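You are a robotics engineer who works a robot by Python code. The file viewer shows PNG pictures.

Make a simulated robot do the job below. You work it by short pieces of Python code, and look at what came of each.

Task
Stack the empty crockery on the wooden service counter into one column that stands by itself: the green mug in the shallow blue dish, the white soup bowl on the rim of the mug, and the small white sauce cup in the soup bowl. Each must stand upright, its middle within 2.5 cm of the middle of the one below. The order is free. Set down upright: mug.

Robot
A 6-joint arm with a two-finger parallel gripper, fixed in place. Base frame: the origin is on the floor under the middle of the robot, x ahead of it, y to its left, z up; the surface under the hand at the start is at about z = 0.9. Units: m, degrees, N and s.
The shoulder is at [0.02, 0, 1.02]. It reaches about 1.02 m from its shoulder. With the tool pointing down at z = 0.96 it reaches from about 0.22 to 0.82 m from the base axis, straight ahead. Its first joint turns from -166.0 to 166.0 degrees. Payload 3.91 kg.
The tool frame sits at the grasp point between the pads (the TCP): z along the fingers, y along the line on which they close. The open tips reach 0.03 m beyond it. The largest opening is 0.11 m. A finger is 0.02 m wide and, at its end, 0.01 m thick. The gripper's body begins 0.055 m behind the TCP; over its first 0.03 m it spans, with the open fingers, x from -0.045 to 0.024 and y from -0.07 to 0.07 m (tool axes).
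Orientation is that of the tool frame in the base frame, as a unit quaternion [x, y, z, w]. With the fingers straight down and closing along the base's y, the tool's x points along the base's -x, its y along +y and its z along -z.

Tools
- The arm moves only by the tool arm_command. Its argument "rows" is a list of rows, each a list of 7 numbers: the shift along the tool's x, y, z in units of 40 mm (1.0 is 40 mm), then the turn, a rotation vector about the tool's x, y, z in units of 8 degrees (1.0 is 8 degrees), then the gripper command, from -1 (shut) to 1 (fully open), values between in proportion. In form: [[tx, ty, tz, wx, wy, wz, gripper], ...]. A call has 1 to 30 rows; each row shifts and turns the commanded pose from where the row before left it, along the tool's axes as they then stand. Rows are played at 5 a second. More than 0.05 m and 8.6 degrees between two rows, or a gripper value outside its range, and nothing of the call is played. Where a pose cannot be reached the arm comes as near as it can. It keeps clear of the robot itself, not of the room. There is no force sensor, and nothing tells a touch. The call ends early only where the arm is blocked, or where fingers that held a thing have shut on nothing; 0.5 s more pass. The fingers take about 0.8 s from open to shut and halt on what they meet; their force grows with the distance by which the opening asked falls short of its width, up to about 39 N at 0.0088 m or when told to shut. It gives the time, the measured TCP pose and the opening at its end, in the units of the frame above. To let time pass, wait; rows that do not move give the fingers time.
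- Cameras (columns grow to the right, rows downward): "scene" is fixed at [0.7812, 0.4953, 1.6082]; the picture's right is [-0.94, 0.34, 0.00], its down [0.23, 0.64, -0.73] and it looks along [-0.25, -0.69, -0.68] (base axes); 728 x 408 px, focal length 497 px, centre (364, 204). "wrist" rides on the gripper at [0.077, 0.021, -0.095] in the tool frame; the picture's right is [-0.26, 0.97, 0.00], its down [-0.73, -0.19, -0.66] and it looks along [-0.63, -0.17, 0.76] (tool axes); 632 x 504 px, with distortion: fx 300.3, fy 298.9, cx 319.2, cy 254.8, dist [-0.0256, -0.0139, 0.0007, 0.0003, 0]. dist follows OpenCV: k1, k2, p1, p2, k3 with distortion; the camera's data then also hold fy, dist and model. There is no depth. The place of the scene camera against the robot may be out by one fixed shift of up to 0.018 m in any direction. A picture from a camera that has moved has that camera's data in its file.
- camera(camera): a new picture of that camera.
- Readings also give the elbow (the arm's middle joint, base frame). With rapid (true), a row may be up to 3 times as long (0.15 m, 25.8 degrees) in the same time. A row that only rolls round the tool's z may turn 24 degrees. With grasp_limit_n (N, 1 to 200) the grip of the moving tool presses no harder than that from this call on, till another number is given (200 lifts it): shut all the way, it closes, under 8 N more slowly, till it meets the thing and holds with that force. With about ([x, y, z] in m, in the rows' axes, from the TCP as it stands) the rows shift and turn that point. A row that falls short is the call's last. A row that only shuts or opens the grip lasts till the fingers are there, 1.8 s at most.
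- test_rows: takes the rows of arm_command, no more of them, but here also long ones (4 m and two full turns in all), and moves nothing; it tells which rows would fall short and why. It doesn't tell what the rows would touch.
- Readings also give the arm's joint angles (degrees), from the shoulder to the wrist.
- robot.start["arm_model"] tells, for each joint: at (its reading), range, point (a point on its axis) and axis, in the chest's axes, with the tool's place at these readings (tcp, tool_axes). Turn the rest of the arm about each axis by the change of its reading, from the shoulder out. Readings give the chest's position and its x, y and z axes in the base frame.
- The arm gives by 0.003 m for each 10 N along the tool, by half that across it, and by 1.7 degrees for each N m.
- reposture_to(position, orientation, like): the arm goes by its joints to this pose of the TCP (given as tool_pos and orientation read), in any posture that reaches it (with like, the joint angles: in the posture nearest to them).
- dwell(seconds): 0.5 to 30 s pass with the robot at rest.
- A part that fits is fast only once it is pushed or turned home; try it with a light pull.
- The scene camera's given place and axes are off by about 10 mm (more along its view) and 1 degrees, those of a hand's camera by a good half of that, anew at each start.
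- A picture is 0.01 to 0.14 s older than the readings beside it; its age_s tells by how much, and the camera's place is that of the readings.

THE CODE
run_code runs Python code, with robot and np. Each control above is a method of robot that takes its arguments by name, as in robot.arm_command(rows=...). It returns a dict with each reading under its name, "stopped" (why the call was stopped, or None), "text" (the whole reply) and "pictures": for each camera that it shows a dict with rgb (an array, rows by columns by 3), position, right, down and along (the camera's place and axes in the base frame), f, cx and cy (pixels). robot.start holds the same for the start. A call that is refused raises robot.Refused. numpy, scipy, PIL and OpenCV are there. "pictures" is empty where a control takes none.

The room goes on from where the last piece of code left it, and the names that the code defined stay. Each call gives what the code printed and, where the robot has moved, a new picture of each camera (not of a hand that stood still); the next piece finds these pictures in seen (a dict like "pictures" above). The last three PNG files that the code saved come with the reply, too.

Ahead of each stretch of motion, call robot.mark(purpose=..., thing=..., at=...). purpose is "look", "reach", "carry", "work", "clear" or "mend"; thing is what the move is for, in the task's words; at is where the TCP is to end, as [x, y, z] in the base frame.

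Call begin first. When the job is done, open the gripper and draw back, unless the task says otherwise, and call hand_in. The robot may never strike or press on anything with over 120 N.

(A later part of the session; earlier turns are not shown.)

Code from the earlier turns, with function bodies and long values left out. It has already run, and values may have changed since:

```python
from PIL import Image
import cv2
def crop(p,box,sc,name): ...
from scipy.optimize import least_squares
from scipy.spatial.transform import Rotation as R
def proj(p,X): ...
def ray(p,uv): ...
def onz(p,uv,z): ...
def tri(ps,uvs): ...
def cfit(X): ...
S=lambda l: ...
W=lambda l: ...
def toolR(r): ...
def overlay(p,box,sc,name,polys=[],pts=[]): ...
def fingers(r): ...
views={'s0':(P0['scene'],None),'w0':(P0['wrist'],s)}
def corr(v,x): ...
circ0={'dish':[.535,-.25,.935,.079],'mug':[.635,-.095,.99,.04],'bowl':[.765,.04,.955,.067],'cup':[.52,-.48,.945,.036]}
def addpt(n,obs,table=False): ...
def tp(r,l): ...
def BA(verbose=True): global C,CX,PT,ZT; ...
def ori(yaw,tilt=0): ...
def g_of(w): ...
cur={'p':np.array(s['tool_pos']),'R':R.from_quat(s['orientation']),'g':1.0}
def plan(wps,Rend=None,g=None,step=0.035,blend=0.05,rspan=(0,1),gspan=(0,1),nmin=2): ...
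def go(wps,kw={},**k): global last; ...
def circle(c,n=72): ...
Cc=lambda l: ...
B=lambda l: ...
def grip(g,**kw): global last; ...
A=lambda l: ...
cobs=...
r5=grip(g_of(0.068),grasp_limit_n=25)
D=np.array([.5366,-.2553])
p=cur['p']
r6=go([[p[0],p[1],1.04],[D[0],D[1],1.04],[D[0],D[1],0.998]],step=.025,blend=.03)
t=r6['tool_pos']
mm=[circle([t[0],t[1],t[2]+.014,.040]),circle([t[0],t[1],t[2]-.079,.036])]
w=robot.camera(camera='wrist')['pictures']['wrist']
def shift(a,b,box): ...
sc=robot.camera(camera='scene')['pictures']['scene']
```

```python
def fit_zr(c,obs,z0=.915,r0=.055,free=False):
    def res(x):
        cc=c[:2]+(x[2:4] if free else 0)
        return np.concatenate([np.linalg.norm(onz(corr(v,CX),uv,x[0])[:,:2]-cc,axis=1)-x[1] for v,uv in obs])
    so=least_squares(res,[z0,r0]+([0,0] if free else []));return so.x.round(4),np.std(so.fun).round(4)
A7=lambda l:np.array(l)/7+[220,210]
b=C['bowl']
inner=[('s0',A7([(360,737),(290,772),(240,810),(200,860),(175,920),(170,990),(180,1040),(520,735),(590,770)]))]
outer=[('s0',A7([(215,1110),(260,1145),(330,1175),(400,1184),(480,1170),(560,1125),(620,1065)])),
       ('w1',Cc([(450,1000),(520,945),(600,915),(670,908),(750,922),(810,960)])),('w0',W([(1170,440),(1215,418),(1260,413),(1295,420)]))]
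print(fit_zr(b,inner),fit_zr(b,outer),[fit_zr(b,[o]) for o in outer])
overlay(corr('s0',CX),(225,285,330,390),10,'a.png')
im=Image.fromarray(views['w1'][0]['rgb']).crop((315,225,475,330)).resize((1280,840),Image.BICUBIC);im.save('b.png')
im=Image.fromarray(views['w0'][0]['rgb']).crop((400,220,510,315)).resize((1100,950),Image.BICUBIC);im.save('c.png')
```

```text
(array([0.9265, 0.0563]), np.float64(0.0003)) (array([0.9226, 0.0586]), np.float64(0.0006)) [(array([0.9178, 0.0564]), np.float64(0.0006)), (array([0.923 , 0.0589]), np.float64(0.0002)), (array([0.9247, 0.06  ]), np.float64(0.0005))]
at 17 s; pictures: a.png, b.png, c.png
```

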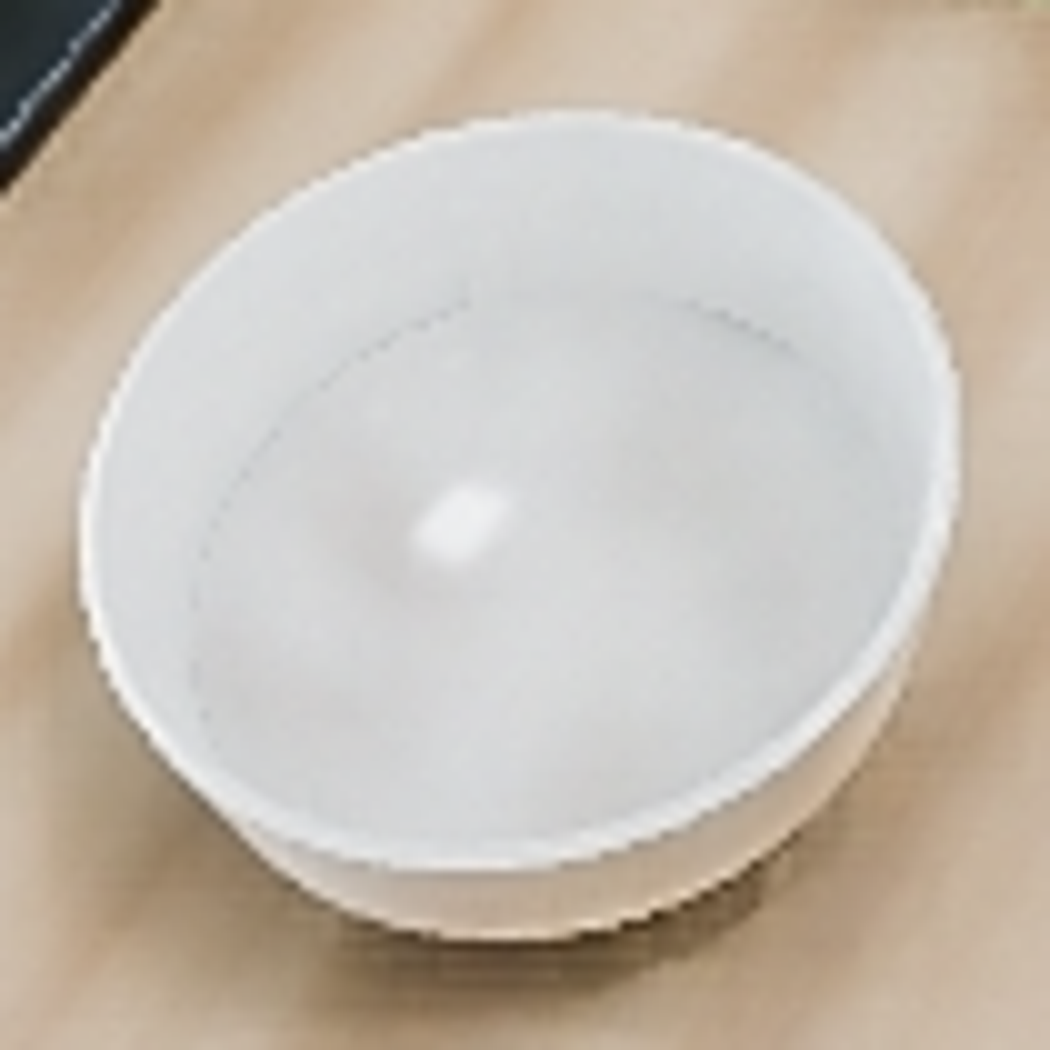

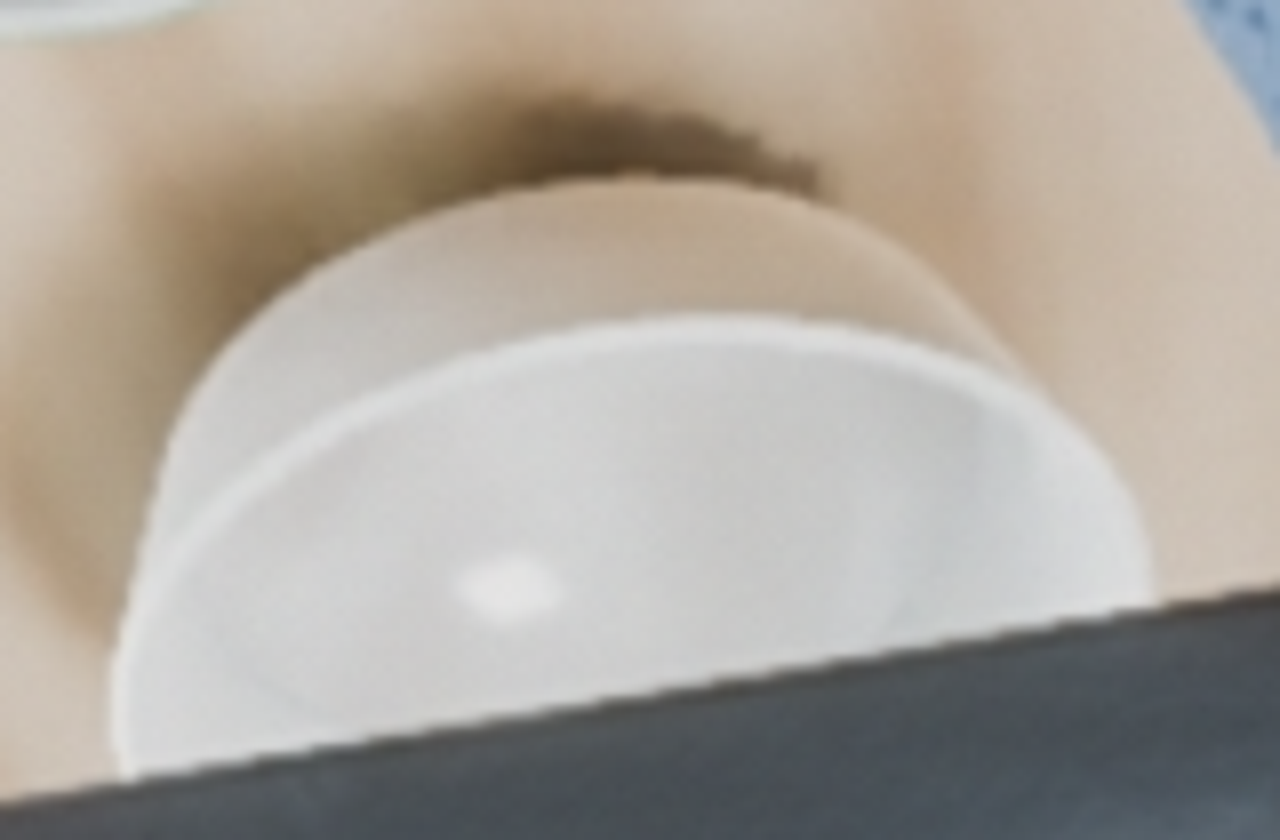

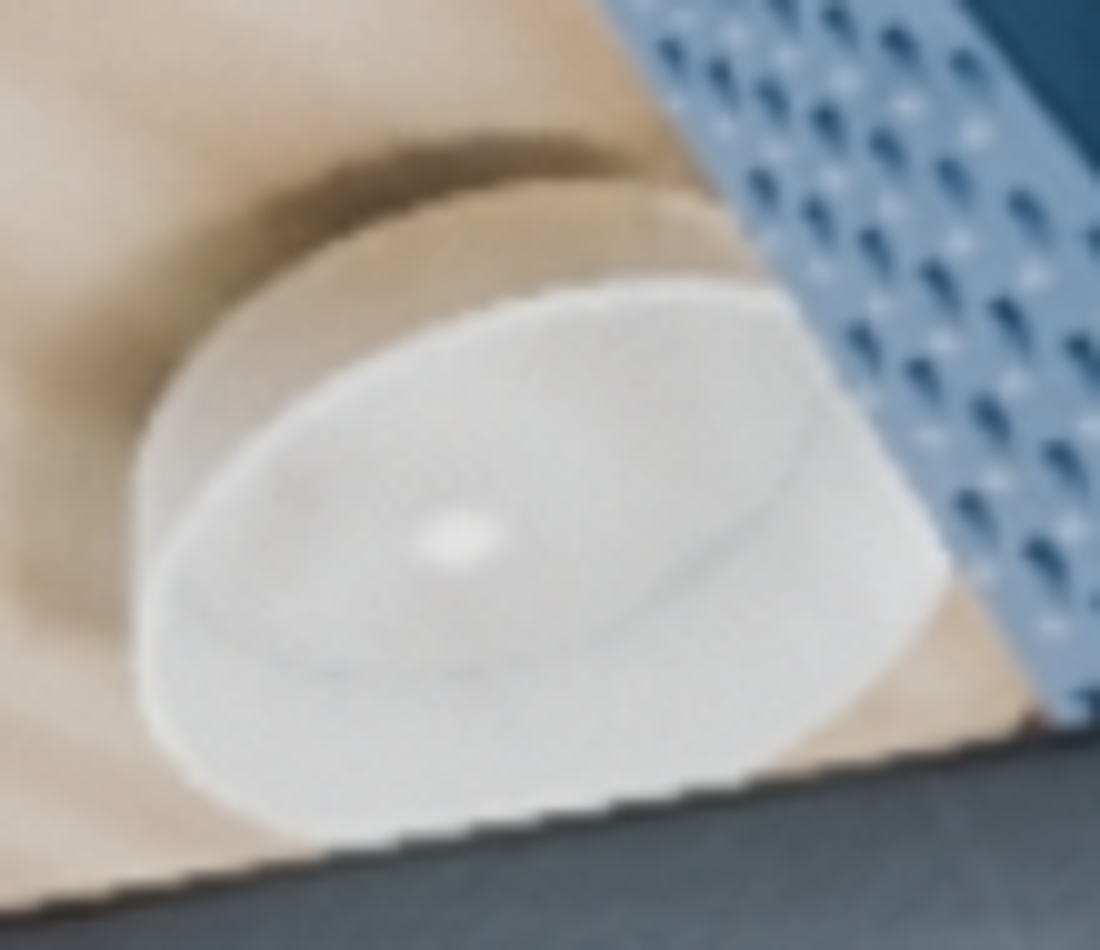

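```python
robot.mark(purpose='clear',thing='green mug',at=[float(cur['p'][0]),float(cur['p'][1]),0.983])
last=robot.arm_command(rows=[[0,0,0.025,0,0,0,cur['g']],[0,0,0,0,0,0,1.0]]);cur['g']=1.0;cur['p']=cur['p']+[0,0,-.001]
print(last['tool_pos'],last['width'],last['time'])
assert last['width']>.105
Rb=ori(35,13); u=np.array([np.cos(np.radians(125)),np.sin(np.radians(125)),0]); zb=Rb.apply([0,0,1])
G=np.array([b[0],b[1],.958])+u*.0657
print(G,zb)
robot.mark(purpose='reach',thing='white soup bowl',at=G.round(4).tolist())
p=cur['p']
r8=go([[p[0],p[1],1.085],G-zb*.125,G-zb*.065],Rend=Rb,g=g_of(.05),rspan=(.25,.9),gspan=(.3,.8),step=.035,blend=.04)
```

```text
[0.5356, -0.2553, 0.9834] 0.11 18.1
[0.73104661 0.08792255 0.958     ] [ 0.12902662 -0.18426912 -0.97437006]
21 rows; stopped: None t 22.7 [0.7226, 0.1007, 1.022] err [-0.0001  0.0008  0.0007] rot [-0.18  0.2   0.08] w 0.0499
at 23 s; pictures: scene, wrist
```

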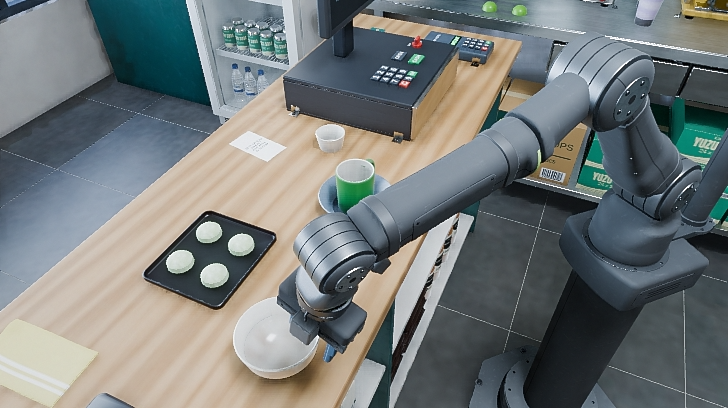

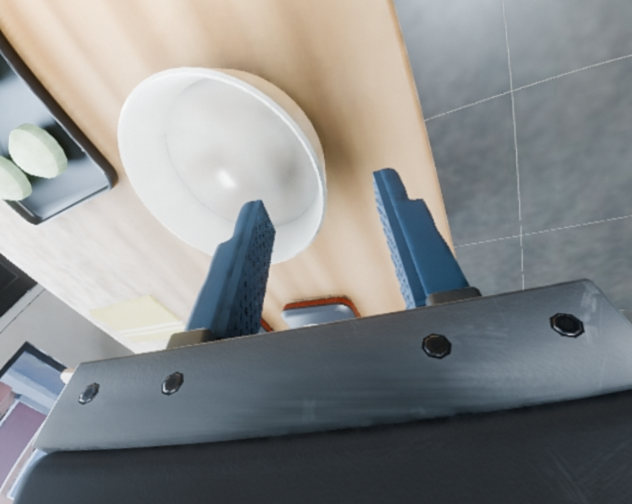

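```python
views['w8']=(seen['wrist'],r8);views['s8']=(seen['scene'],None)
overlay(corr('w8',CX),(100,50,420,300),4,'a.png',[circle(b),circle([b[0],b[1],.9265,.0563]),circle([b[0],b[1],.924,.0595])])
overlay(corr('s8',CX),(300,110,410,230),8,'b.png',[circle([.536,-.2553,.9995,.040]),circle(C['dish']),circle(C['cup'])])
overlay(corr('w8',CX),(100,50,420,300),4,'c.png')
```

```text
at 23 s; pictures: a.png, b.png, c.png
```

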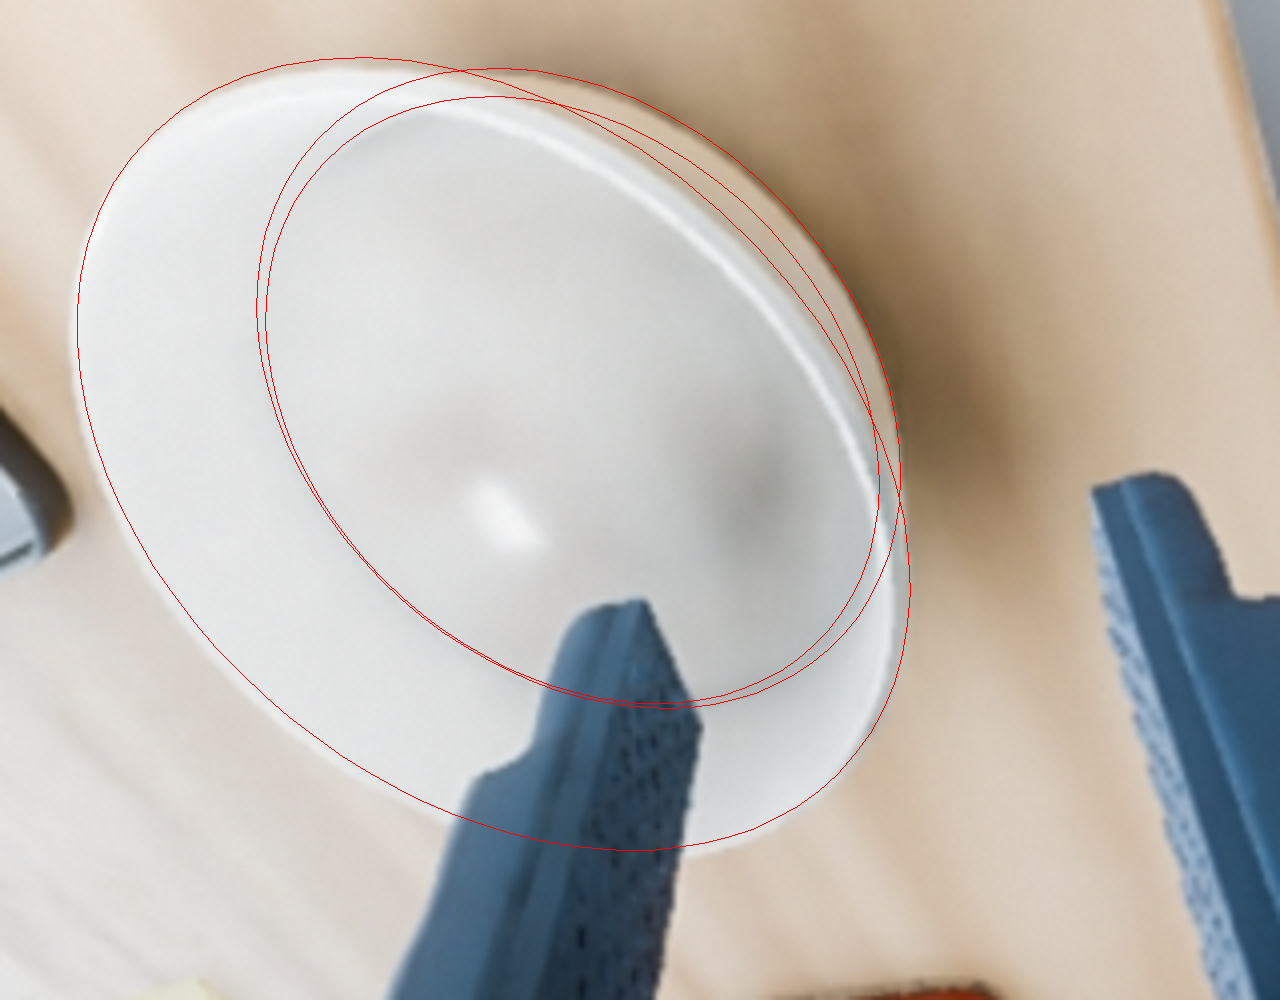

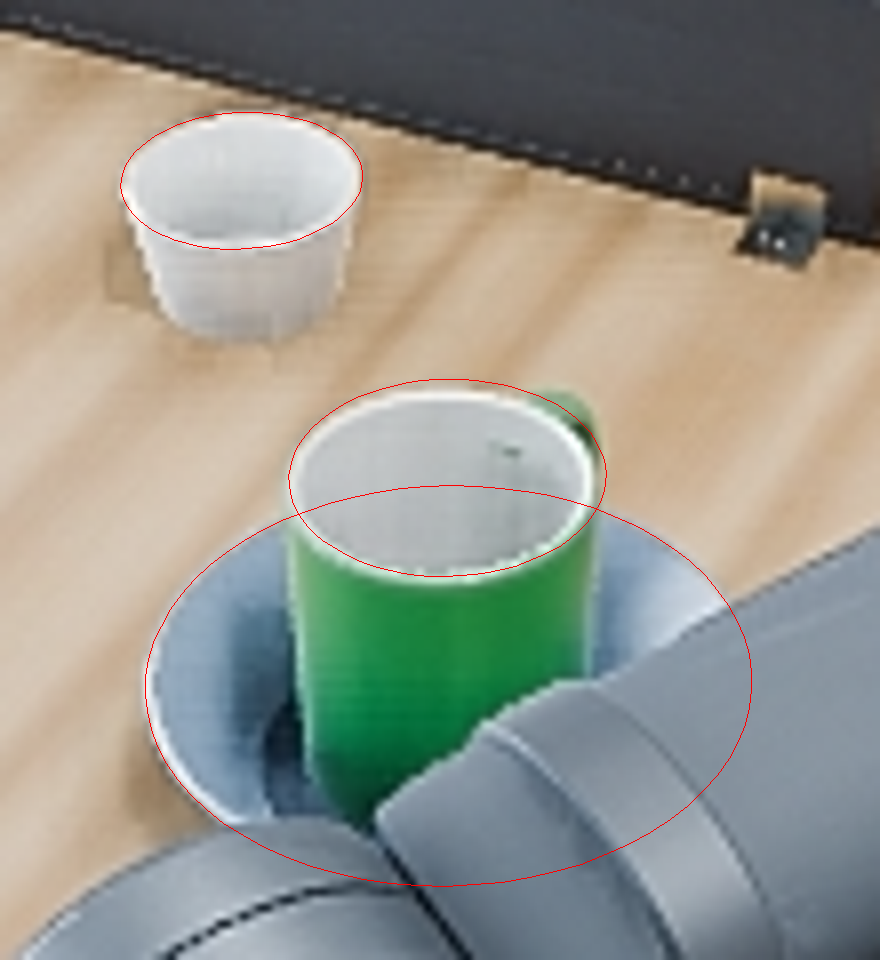

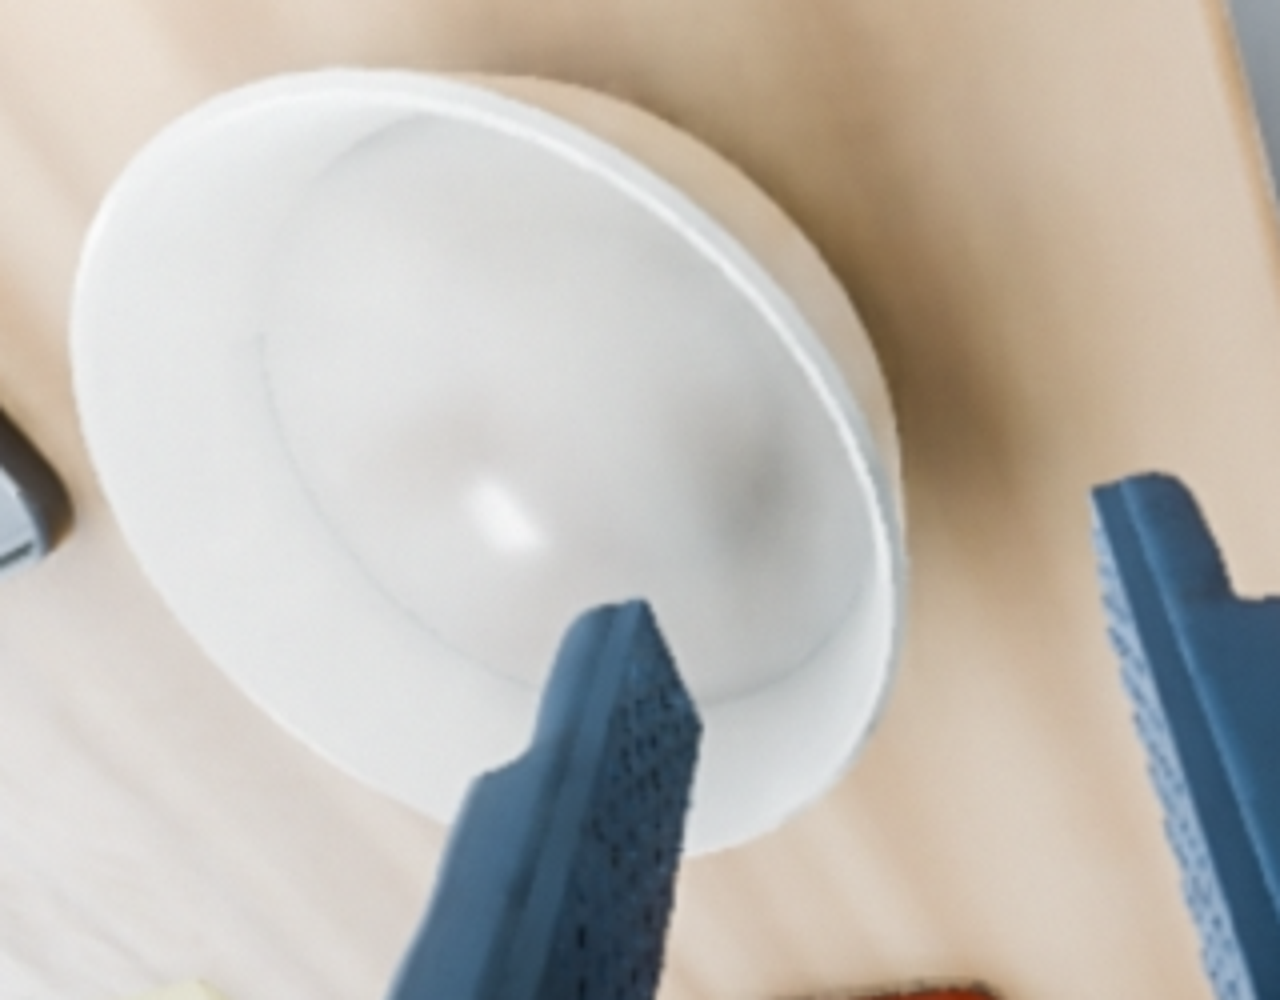

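```python
A4=lambda l:np.array(l)/4+[100,50]
cobs+=[('bowl','w8',A4([(70,340),(90,225),(160,130),(250,82),(350,67),(470,84),(600,139),(720,228),(820,345),(885,475),(906,590),(880,725),(810,810),(710,853),(420,813),(290,734),(175,620),(100,480)]))]
circ0['bin']=[b[0],b[1],.9265,.0563]
cobs+=[('bin',)+inner[0],('bin','w8',A4([(410,118),(350,148),(305,190),(260,345),(275,415),(320,510),(380,585),(450,645),(520,683),(730,700),(800,667),(855,605)])),
       ('bin','w0',np.array([(190,605),(250,650),(330,675),(480,672),(600,632),(720,548),(810,430)])/10+[400,220])]
circ0['mug3']=[.536,-.2553,.998,.04]
cobs+=[('mug3','s8',np.array([(287,485),(315,428),(380,393),(445,386),(520,397),(580,435),(602,485),(570,543),(510,576),(440,586),(370,574),(310,535)])/8+[300,110])]
mo=cobs.pop();del circ0['mug3']
BA(False);print({n:C[n].round(4) for n in C},ZT,CX[:12].round(4))
for z in(.997,.999,1.001):print(z,cfit(onz(corr('s8',CX),mo[2],z)))
b=C['bowl']
G=np.array([b[0],b[1],b[2]+.0005])+u*(b[3]-.002)
robot.mark(purpose='reach',thing='white soup bowl',at=G.round(4).tolist())
r9=go([G],step=.02,g=g_of(.04))
```

```text
{'dish': array([ 0.5363, -0.2553,  0.932 ,  0.0797]), 'mug': array([ 0.6343, -0.1003,  0.9945,  0.0396]), 'bowl': array([0.77  , 0.0338, 0.9592, 0.0683]), 'cup': array([ 0.52  , -0.4859,  0.9379,  0.0366]), 'dfloor': array([ 0.5354, -0.254 ,  0.9056,  0.0509]), 'mug2': array([ 0.5451, -0.106 ,  0.9919,  0.0405]), 'bin': array([0.7704, 0.0341, 0.9262, 0.0569])} 0.8986478224724755 [ 0.0104 -0.0044  0.0196 -0.0073 -0.0051 -0.0096 -0.0029 -0.0039  0.0027
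 -0.0099  0.0003  0.0051]
0.997 (array([ 0.5362782 , -0.25535787]), np.float64(0.04013215651516576), np.float64(0.0004960480862609298))
0.999 (array([ 0.53708783, -0.2529915 ]), np.float64(0.040004904543813835), np.float64(0.0004944752055004303))
1.001 (array([ 0.53789745, -0.25062514]), np.float64(0.039877652572468426), np.float64(0.0004929023247399448))
5 rows; stopped: None t 24.0 [0.7309, 0.0883, 0.9589] err [-0.0011  0.0003 -0.0008] rot [-0.18  0.2   0.08] w 0.0399
at 24 s; pictures: scene, wrist
```

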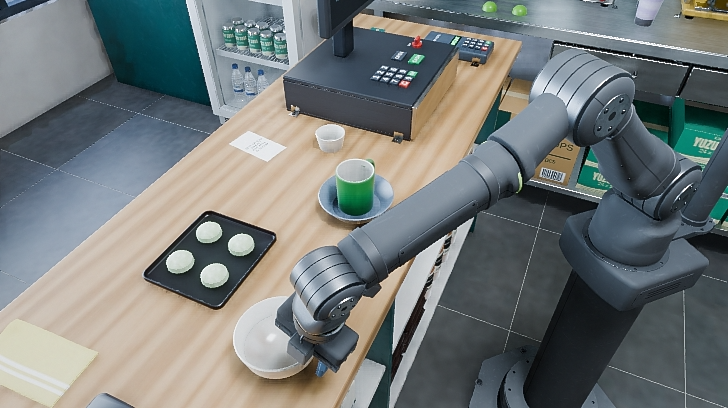

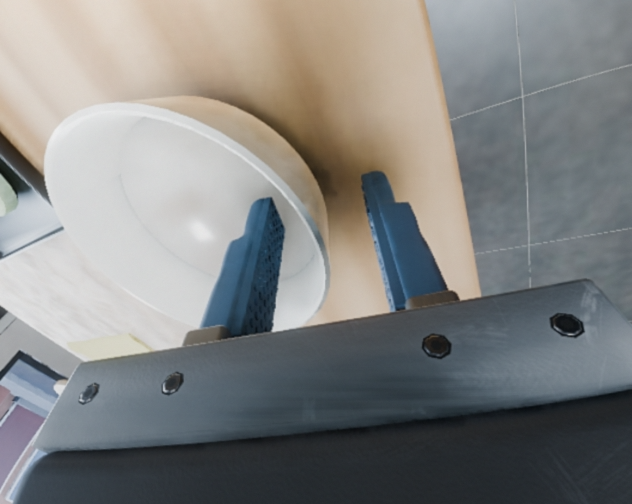

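```python
views['w9']=(seen['wrist'],r9);views['s9']=(seen['scene'],None)
r10=grip(-1,grasp_limit_n=35)
views['w10']=(robot.camera(camera='wrist')['pictures']['wrist'],r10)
overlay(corr('w9',CX),(30,80,370,350),4,'a.png',[circle(b),circle(C['bin'])])
overlay(corr('w10',CX),(30,80,370,350),4,'b.png',[circle(b),circle(C['bin'])])
```

```text
grip None 25.8 [0.7315, 0.0887, 0.9587] 0.0032 [-0.14  0.09  0.09]
at 26 s; pictures: scene, wrist, a.png, b.png
```

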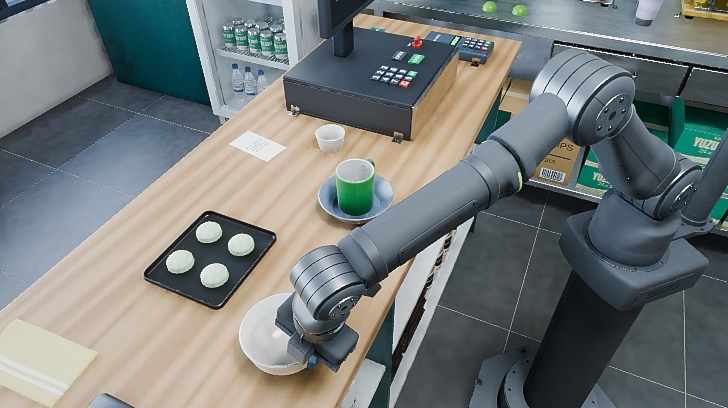

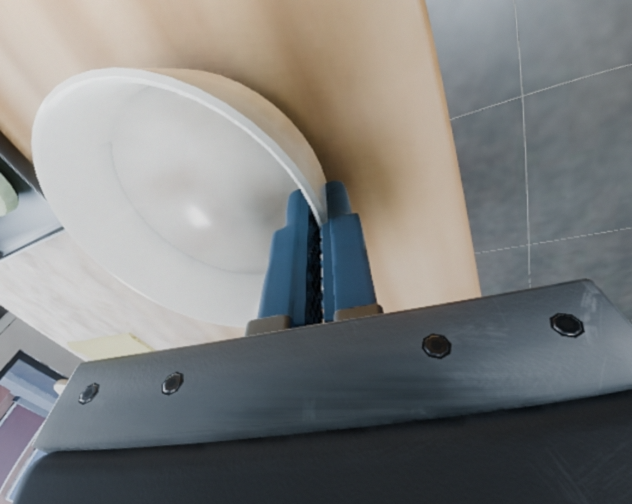

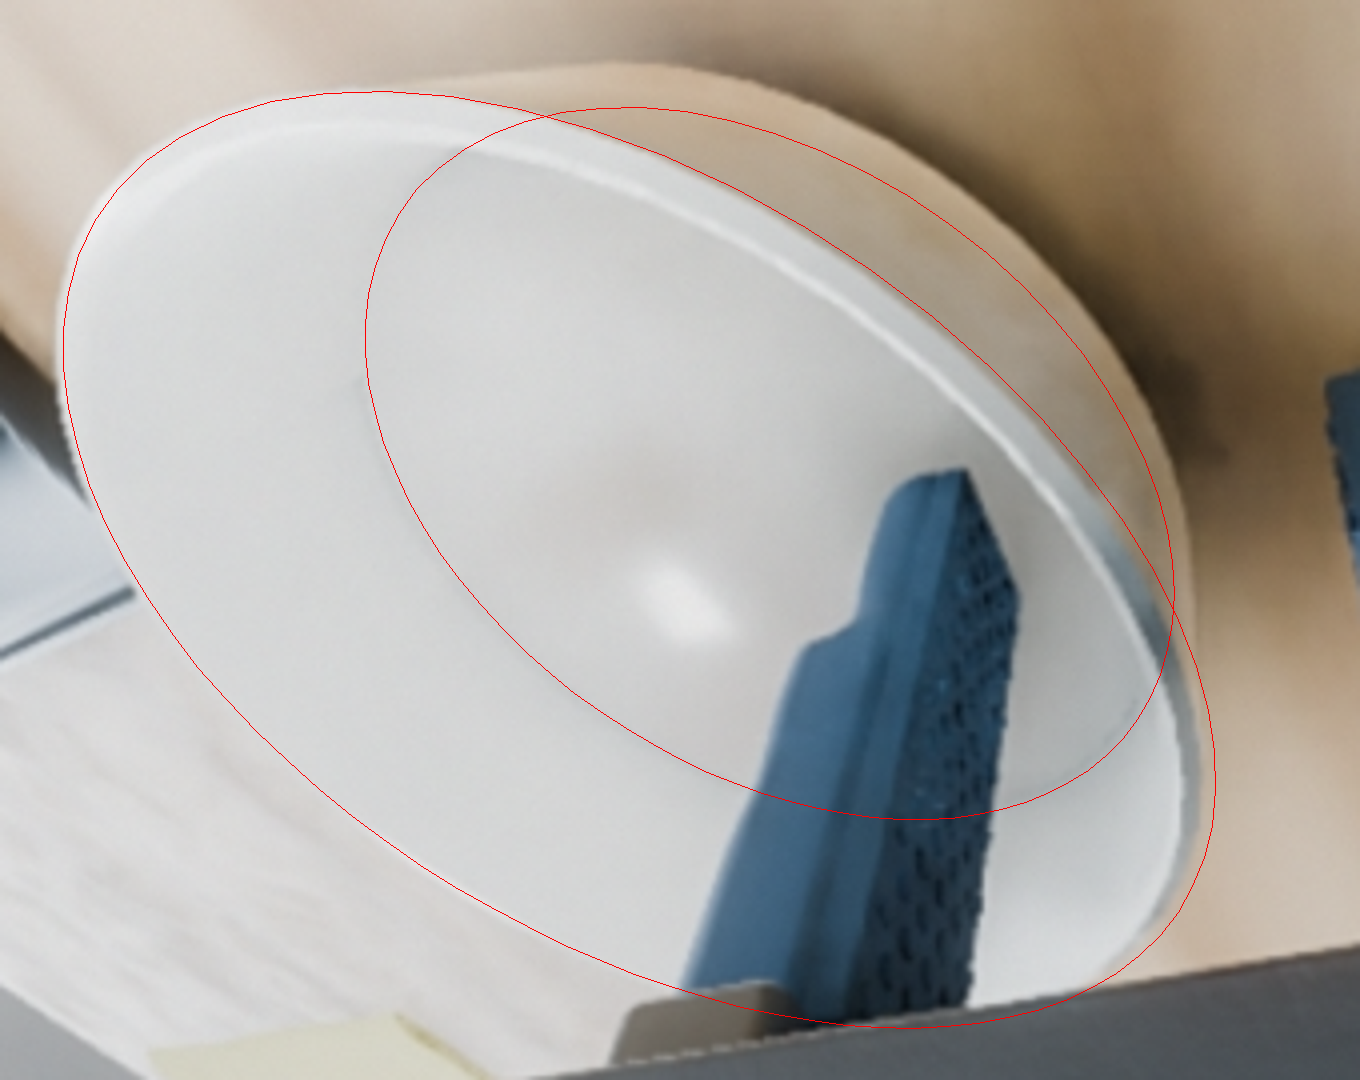

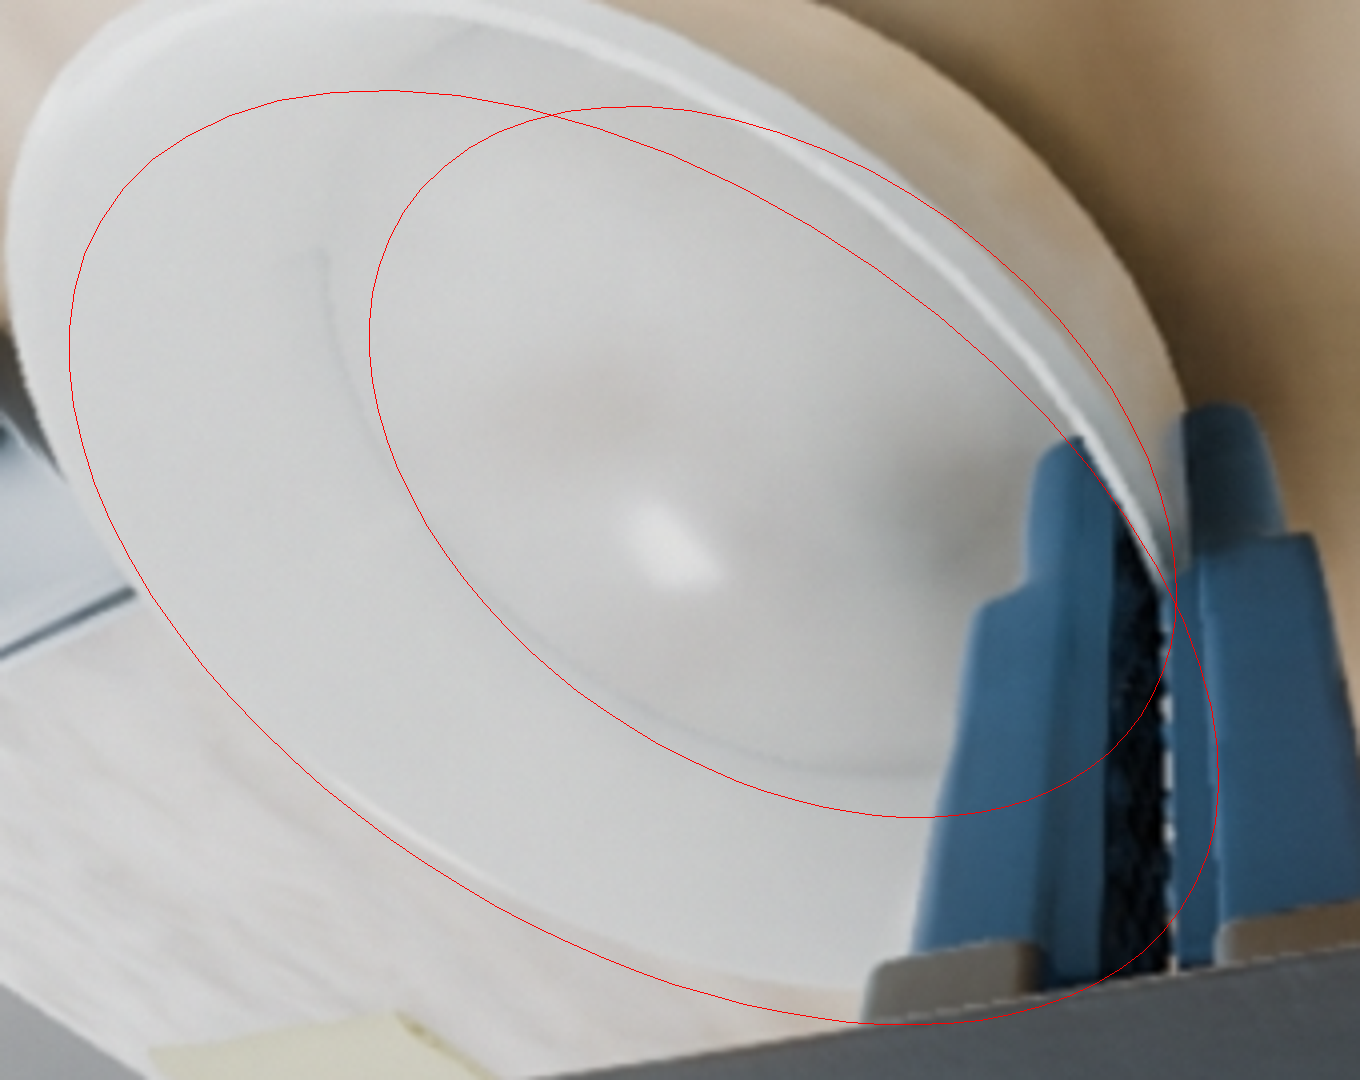

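```python
views['s10']=(seen['scene'],None)
overlay(corr('w10',CX),(20,50,360,340),4,'a.png')
overlay(corr('s10',CX),(225,285,330,390),10,'b.png')
```

```text
at 26 s; pictures: a.png, b.png
```

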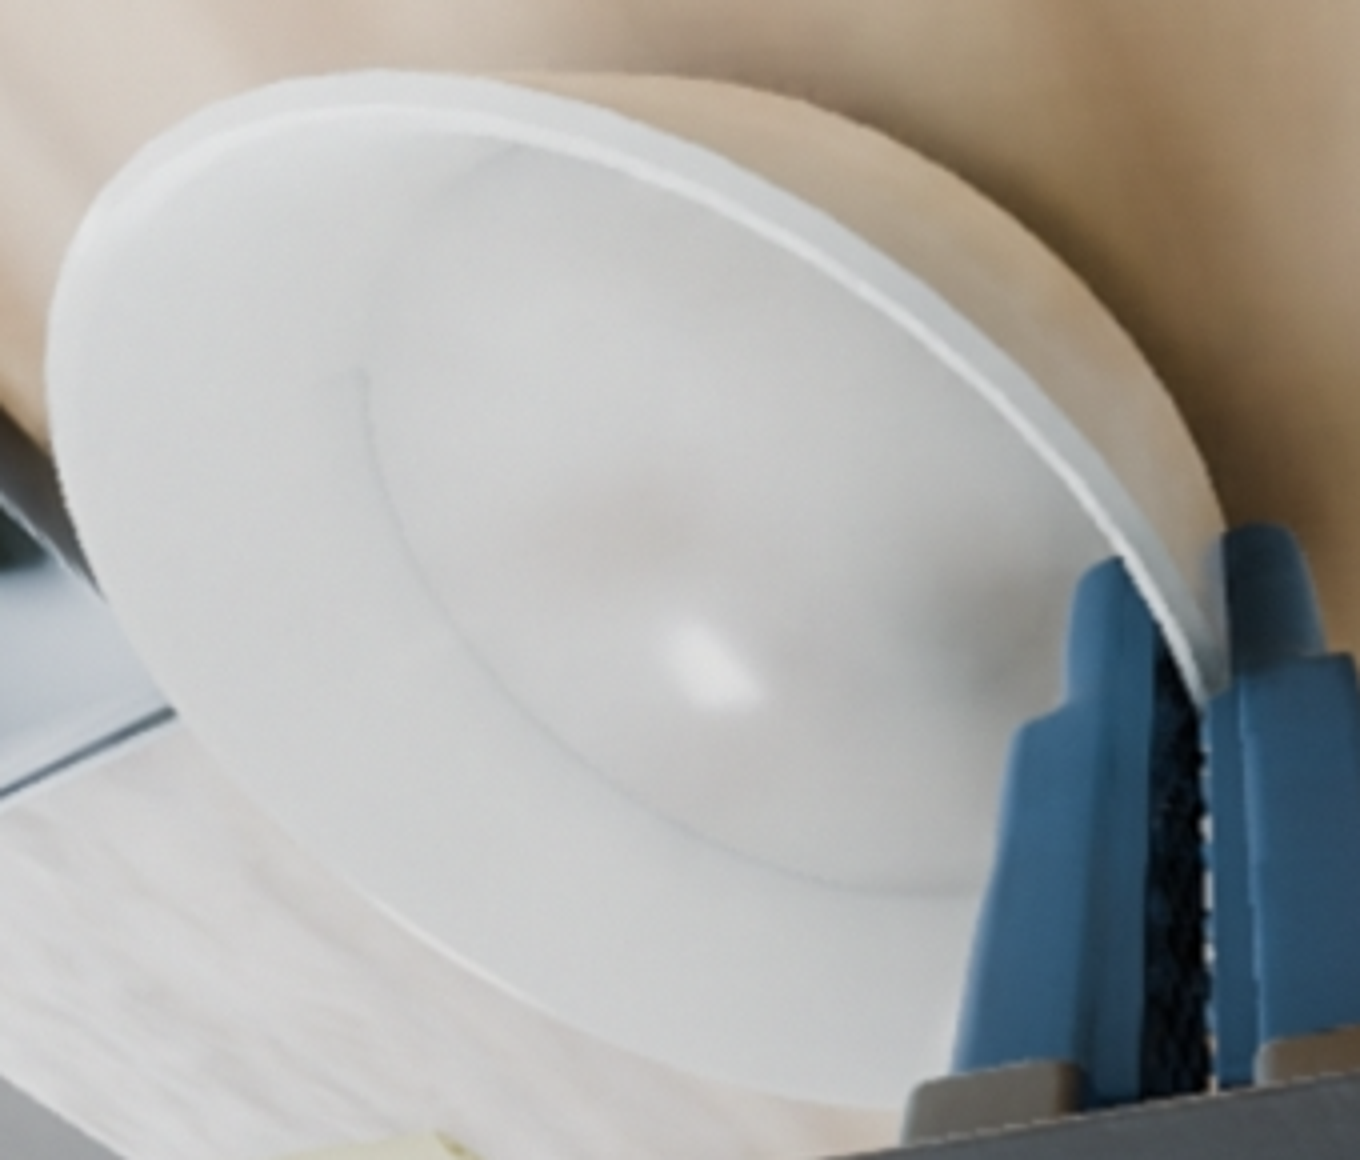

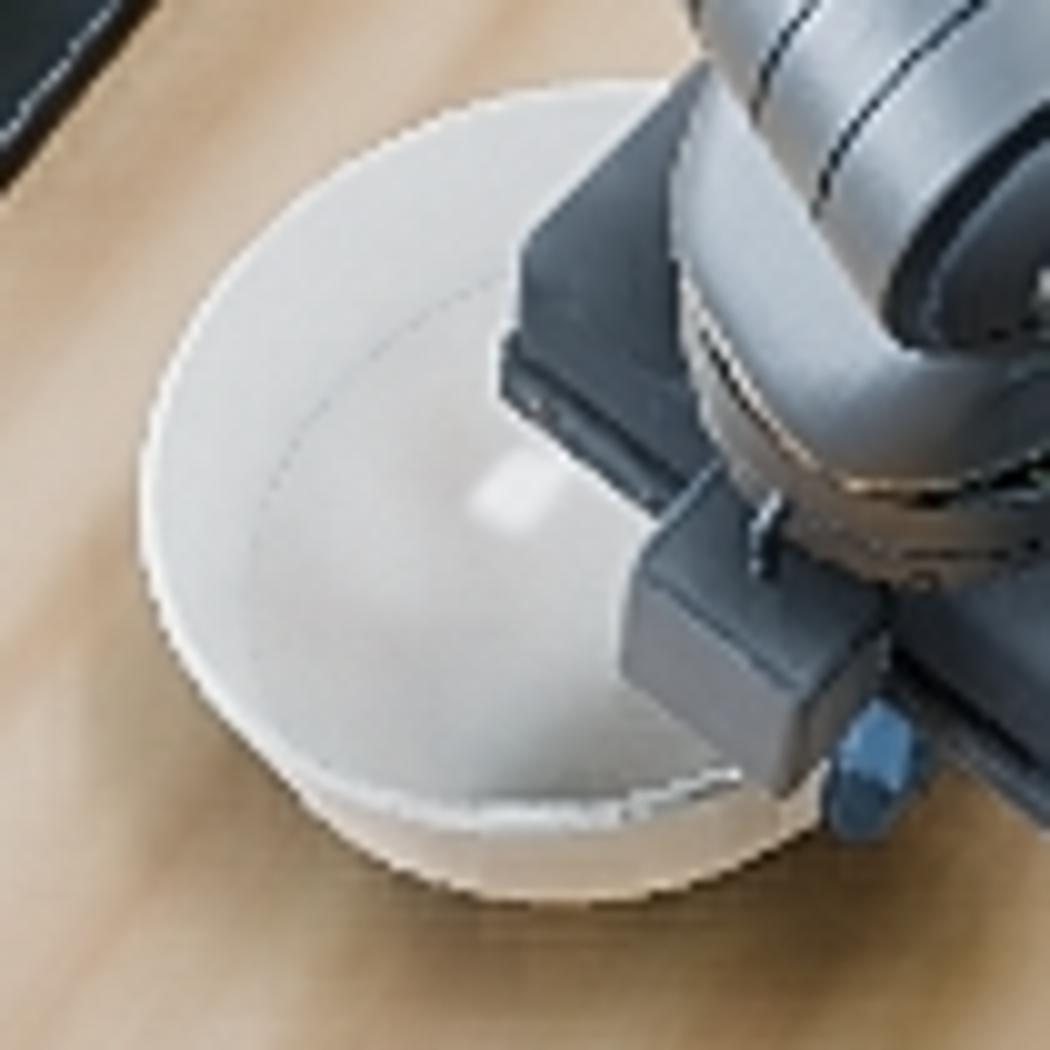

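```python
def ring(x,r,dz=0,n=720):
    a=np.linspace(0,2*np.pi,n+1)
    return R.from_rotvec([x[3],x[4],0]).apply(np.c_[r*np.cos(a),r*np.sin(a),np.full(n+1,dz)])+x[:3]
def rdist(p,X,uv):
    ok=((X-p['position'])@p['along'])/np.linalg.norm(X-p['position'],axis=1)>.45
    U=proj(p,X);U[~ok]=1e5
    i=np.argmin(np.linalg.norm(uv[:,None]-U[None,:-1],axis=2),axis=1)
    t=U[i+1]-U[i];t/=np.linalg.norm(t,axis=1,keepdims=True);e=uv-U[i]
    return e[:,0]*t[:,1]-e[:,1]*t[:,0]
def fitpose(x0,obs):
    f=lambda x:np.concatenate([rdist(corr(v,CX),ring(x,r,dz),uv)*wt for v,uv,r,dz,wt in obs])
    so=least_squares(f,x0,x_scale=[.01,.01,.01,.1,.1],loss='soft_l1')
    print('c',so.x[:3].round(4),'tilt',np.degrees(so.x[3:]).round(2),'rms',np.std(so.fun).round(2));return so.x
A=lambda l:np.array(l)/4+[20,50];B=lambda l:np.array(l)/10+[225,285]
ow=[('w10',A([(47,370),(62,260),(110,175),(200,110),(300,77),(400,69),(520,85),(650,125),(800,200),(930,290),(1040,395),(1130,510),(62,490),(100,595),(170,703),(380,905),(540,1010),(700,1075),(850,1107)]),.0683,0,1),
    ('w10',A([(510,148),(450,185),(363,375),(378,470),(420,580),(490,680),(580,765),(680,828),(790,874),(900,893),(960,890)]),.0569,-.033,1)]
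os_=[('s10',B([(138,500),(165,370),(240,240),(350,155),(480,98),(620,77),(165,620),(240,725),(360,802),(500,832),(620,825)]),.0683,0,2),
     ('s10',B([(490,283),(380,345),(310,420),(265,500),(252,600)]),.0569,-.033,2)]
x0=np.r_[.762,.028,.96,0,0]
fitpose(x0,ow);fitpose(x0,os_);xb=fitpose(x0,ow+os_)
# reference: same fit before the pinch, when the bowl stood flat
A9=lambda l:np.array(l)/4+[30,80]
o9=[('w9',A9([(56,340),(75,240),(140,155),(250,103),(380,87),(550,118),(700,172),(850,262),(980,365),(1090,490),(1170,630),(1203,780),(1175,900),(1110,972),(85,500),(135,592),(250,725),(440,885),(620,975)]),.0683,0,1),
    ('w9',A9([(362,385),(400,490),(470,595),(570,690),(700,768),(1050,785),(1130,715)]),.0569,-.033,1)]
x9=fitpose(np.r_[b[:3],0,0],o9)
```

```text
c [0.7615 0.0284 0.9584] tilt [-0.18 -1.02] rms 0.48
c [0.7594 0.0362 0.9672] tilt [ 0.19 -0.67] rms 0.43
c [0.7602 0.0306 0.9602] tilt [-0.21 -0.04] rms 0.87
c [0.7703 0.0326 0.9592] tilt [ 0.23 -0.19] rms 0.49
at 26 s; pictures: none, as the robot has not moved
```

```python
M=np.array([.5362,-.2554,.998])
off=np.array([.7612,.0292,.959])-np.array(r10['tool_pos'])
T=np.r_[M[:2]-off[:2],1.08]
robot.mark(purpose='carry',thing='white soup bowl',at=[float(T[0]),float(T[1]),1.052])
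p=cur['p']
r11=go([[p[0],p[1],1.04],[T[0]+.035,T[1]+.045,1.11],[T[0],T[1],1.105],T],step=.028,blend=.06)
```

```text
22 rows; stopped: None t 30.6 [0.5066, -0.1964, 1.08] err [ 0.0001 -0.0005  0.    ] rot [-0.29  0.17  0.08] w 0.0036
at 31 s; pictures: scene, wrist
```

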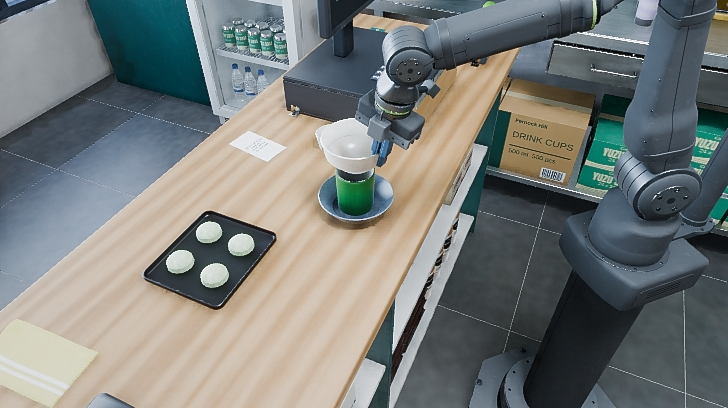

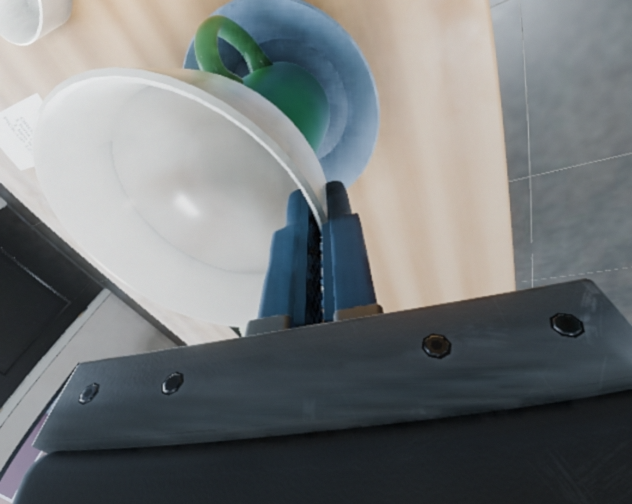

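```python
views['w11']=(seen['wrist'],r11);views['s11']=(seen['scene'],None)
xh=np.r_[np.array(r11['tool_pos'])+off,0,0]
L=[ring(xh,.0683),ring(xh,.0595,-.035),circle([*M,.04])]
def avg(cam,n=6):
    ps=[robot.camera(camera=cam)['pictures'][cam] for _ in range(n)]
    q=dict(ps[-1]);q['rgb']=np.mean([p['rgb'] for p in ps],axis=0).round().astype(np.uint8);return q
views['s11']=(avg('scene',1),None)
overlay(corr('s11',CX),(305,110,405,225),10,'a.png')
overlay(corr('s11',CX),(305,110,405,225),10,'b.png',L+[ring(xh,.03,-.059)])
overlay(corr('w11',CX),(0,0,400,340),3,'c.png',L+[circle(C['dish']),circle(C['cup']),circle([M[0],M[1],.91,.038])])
```

```text
at 31 s; pictures: a.png, b.png, c.png
```

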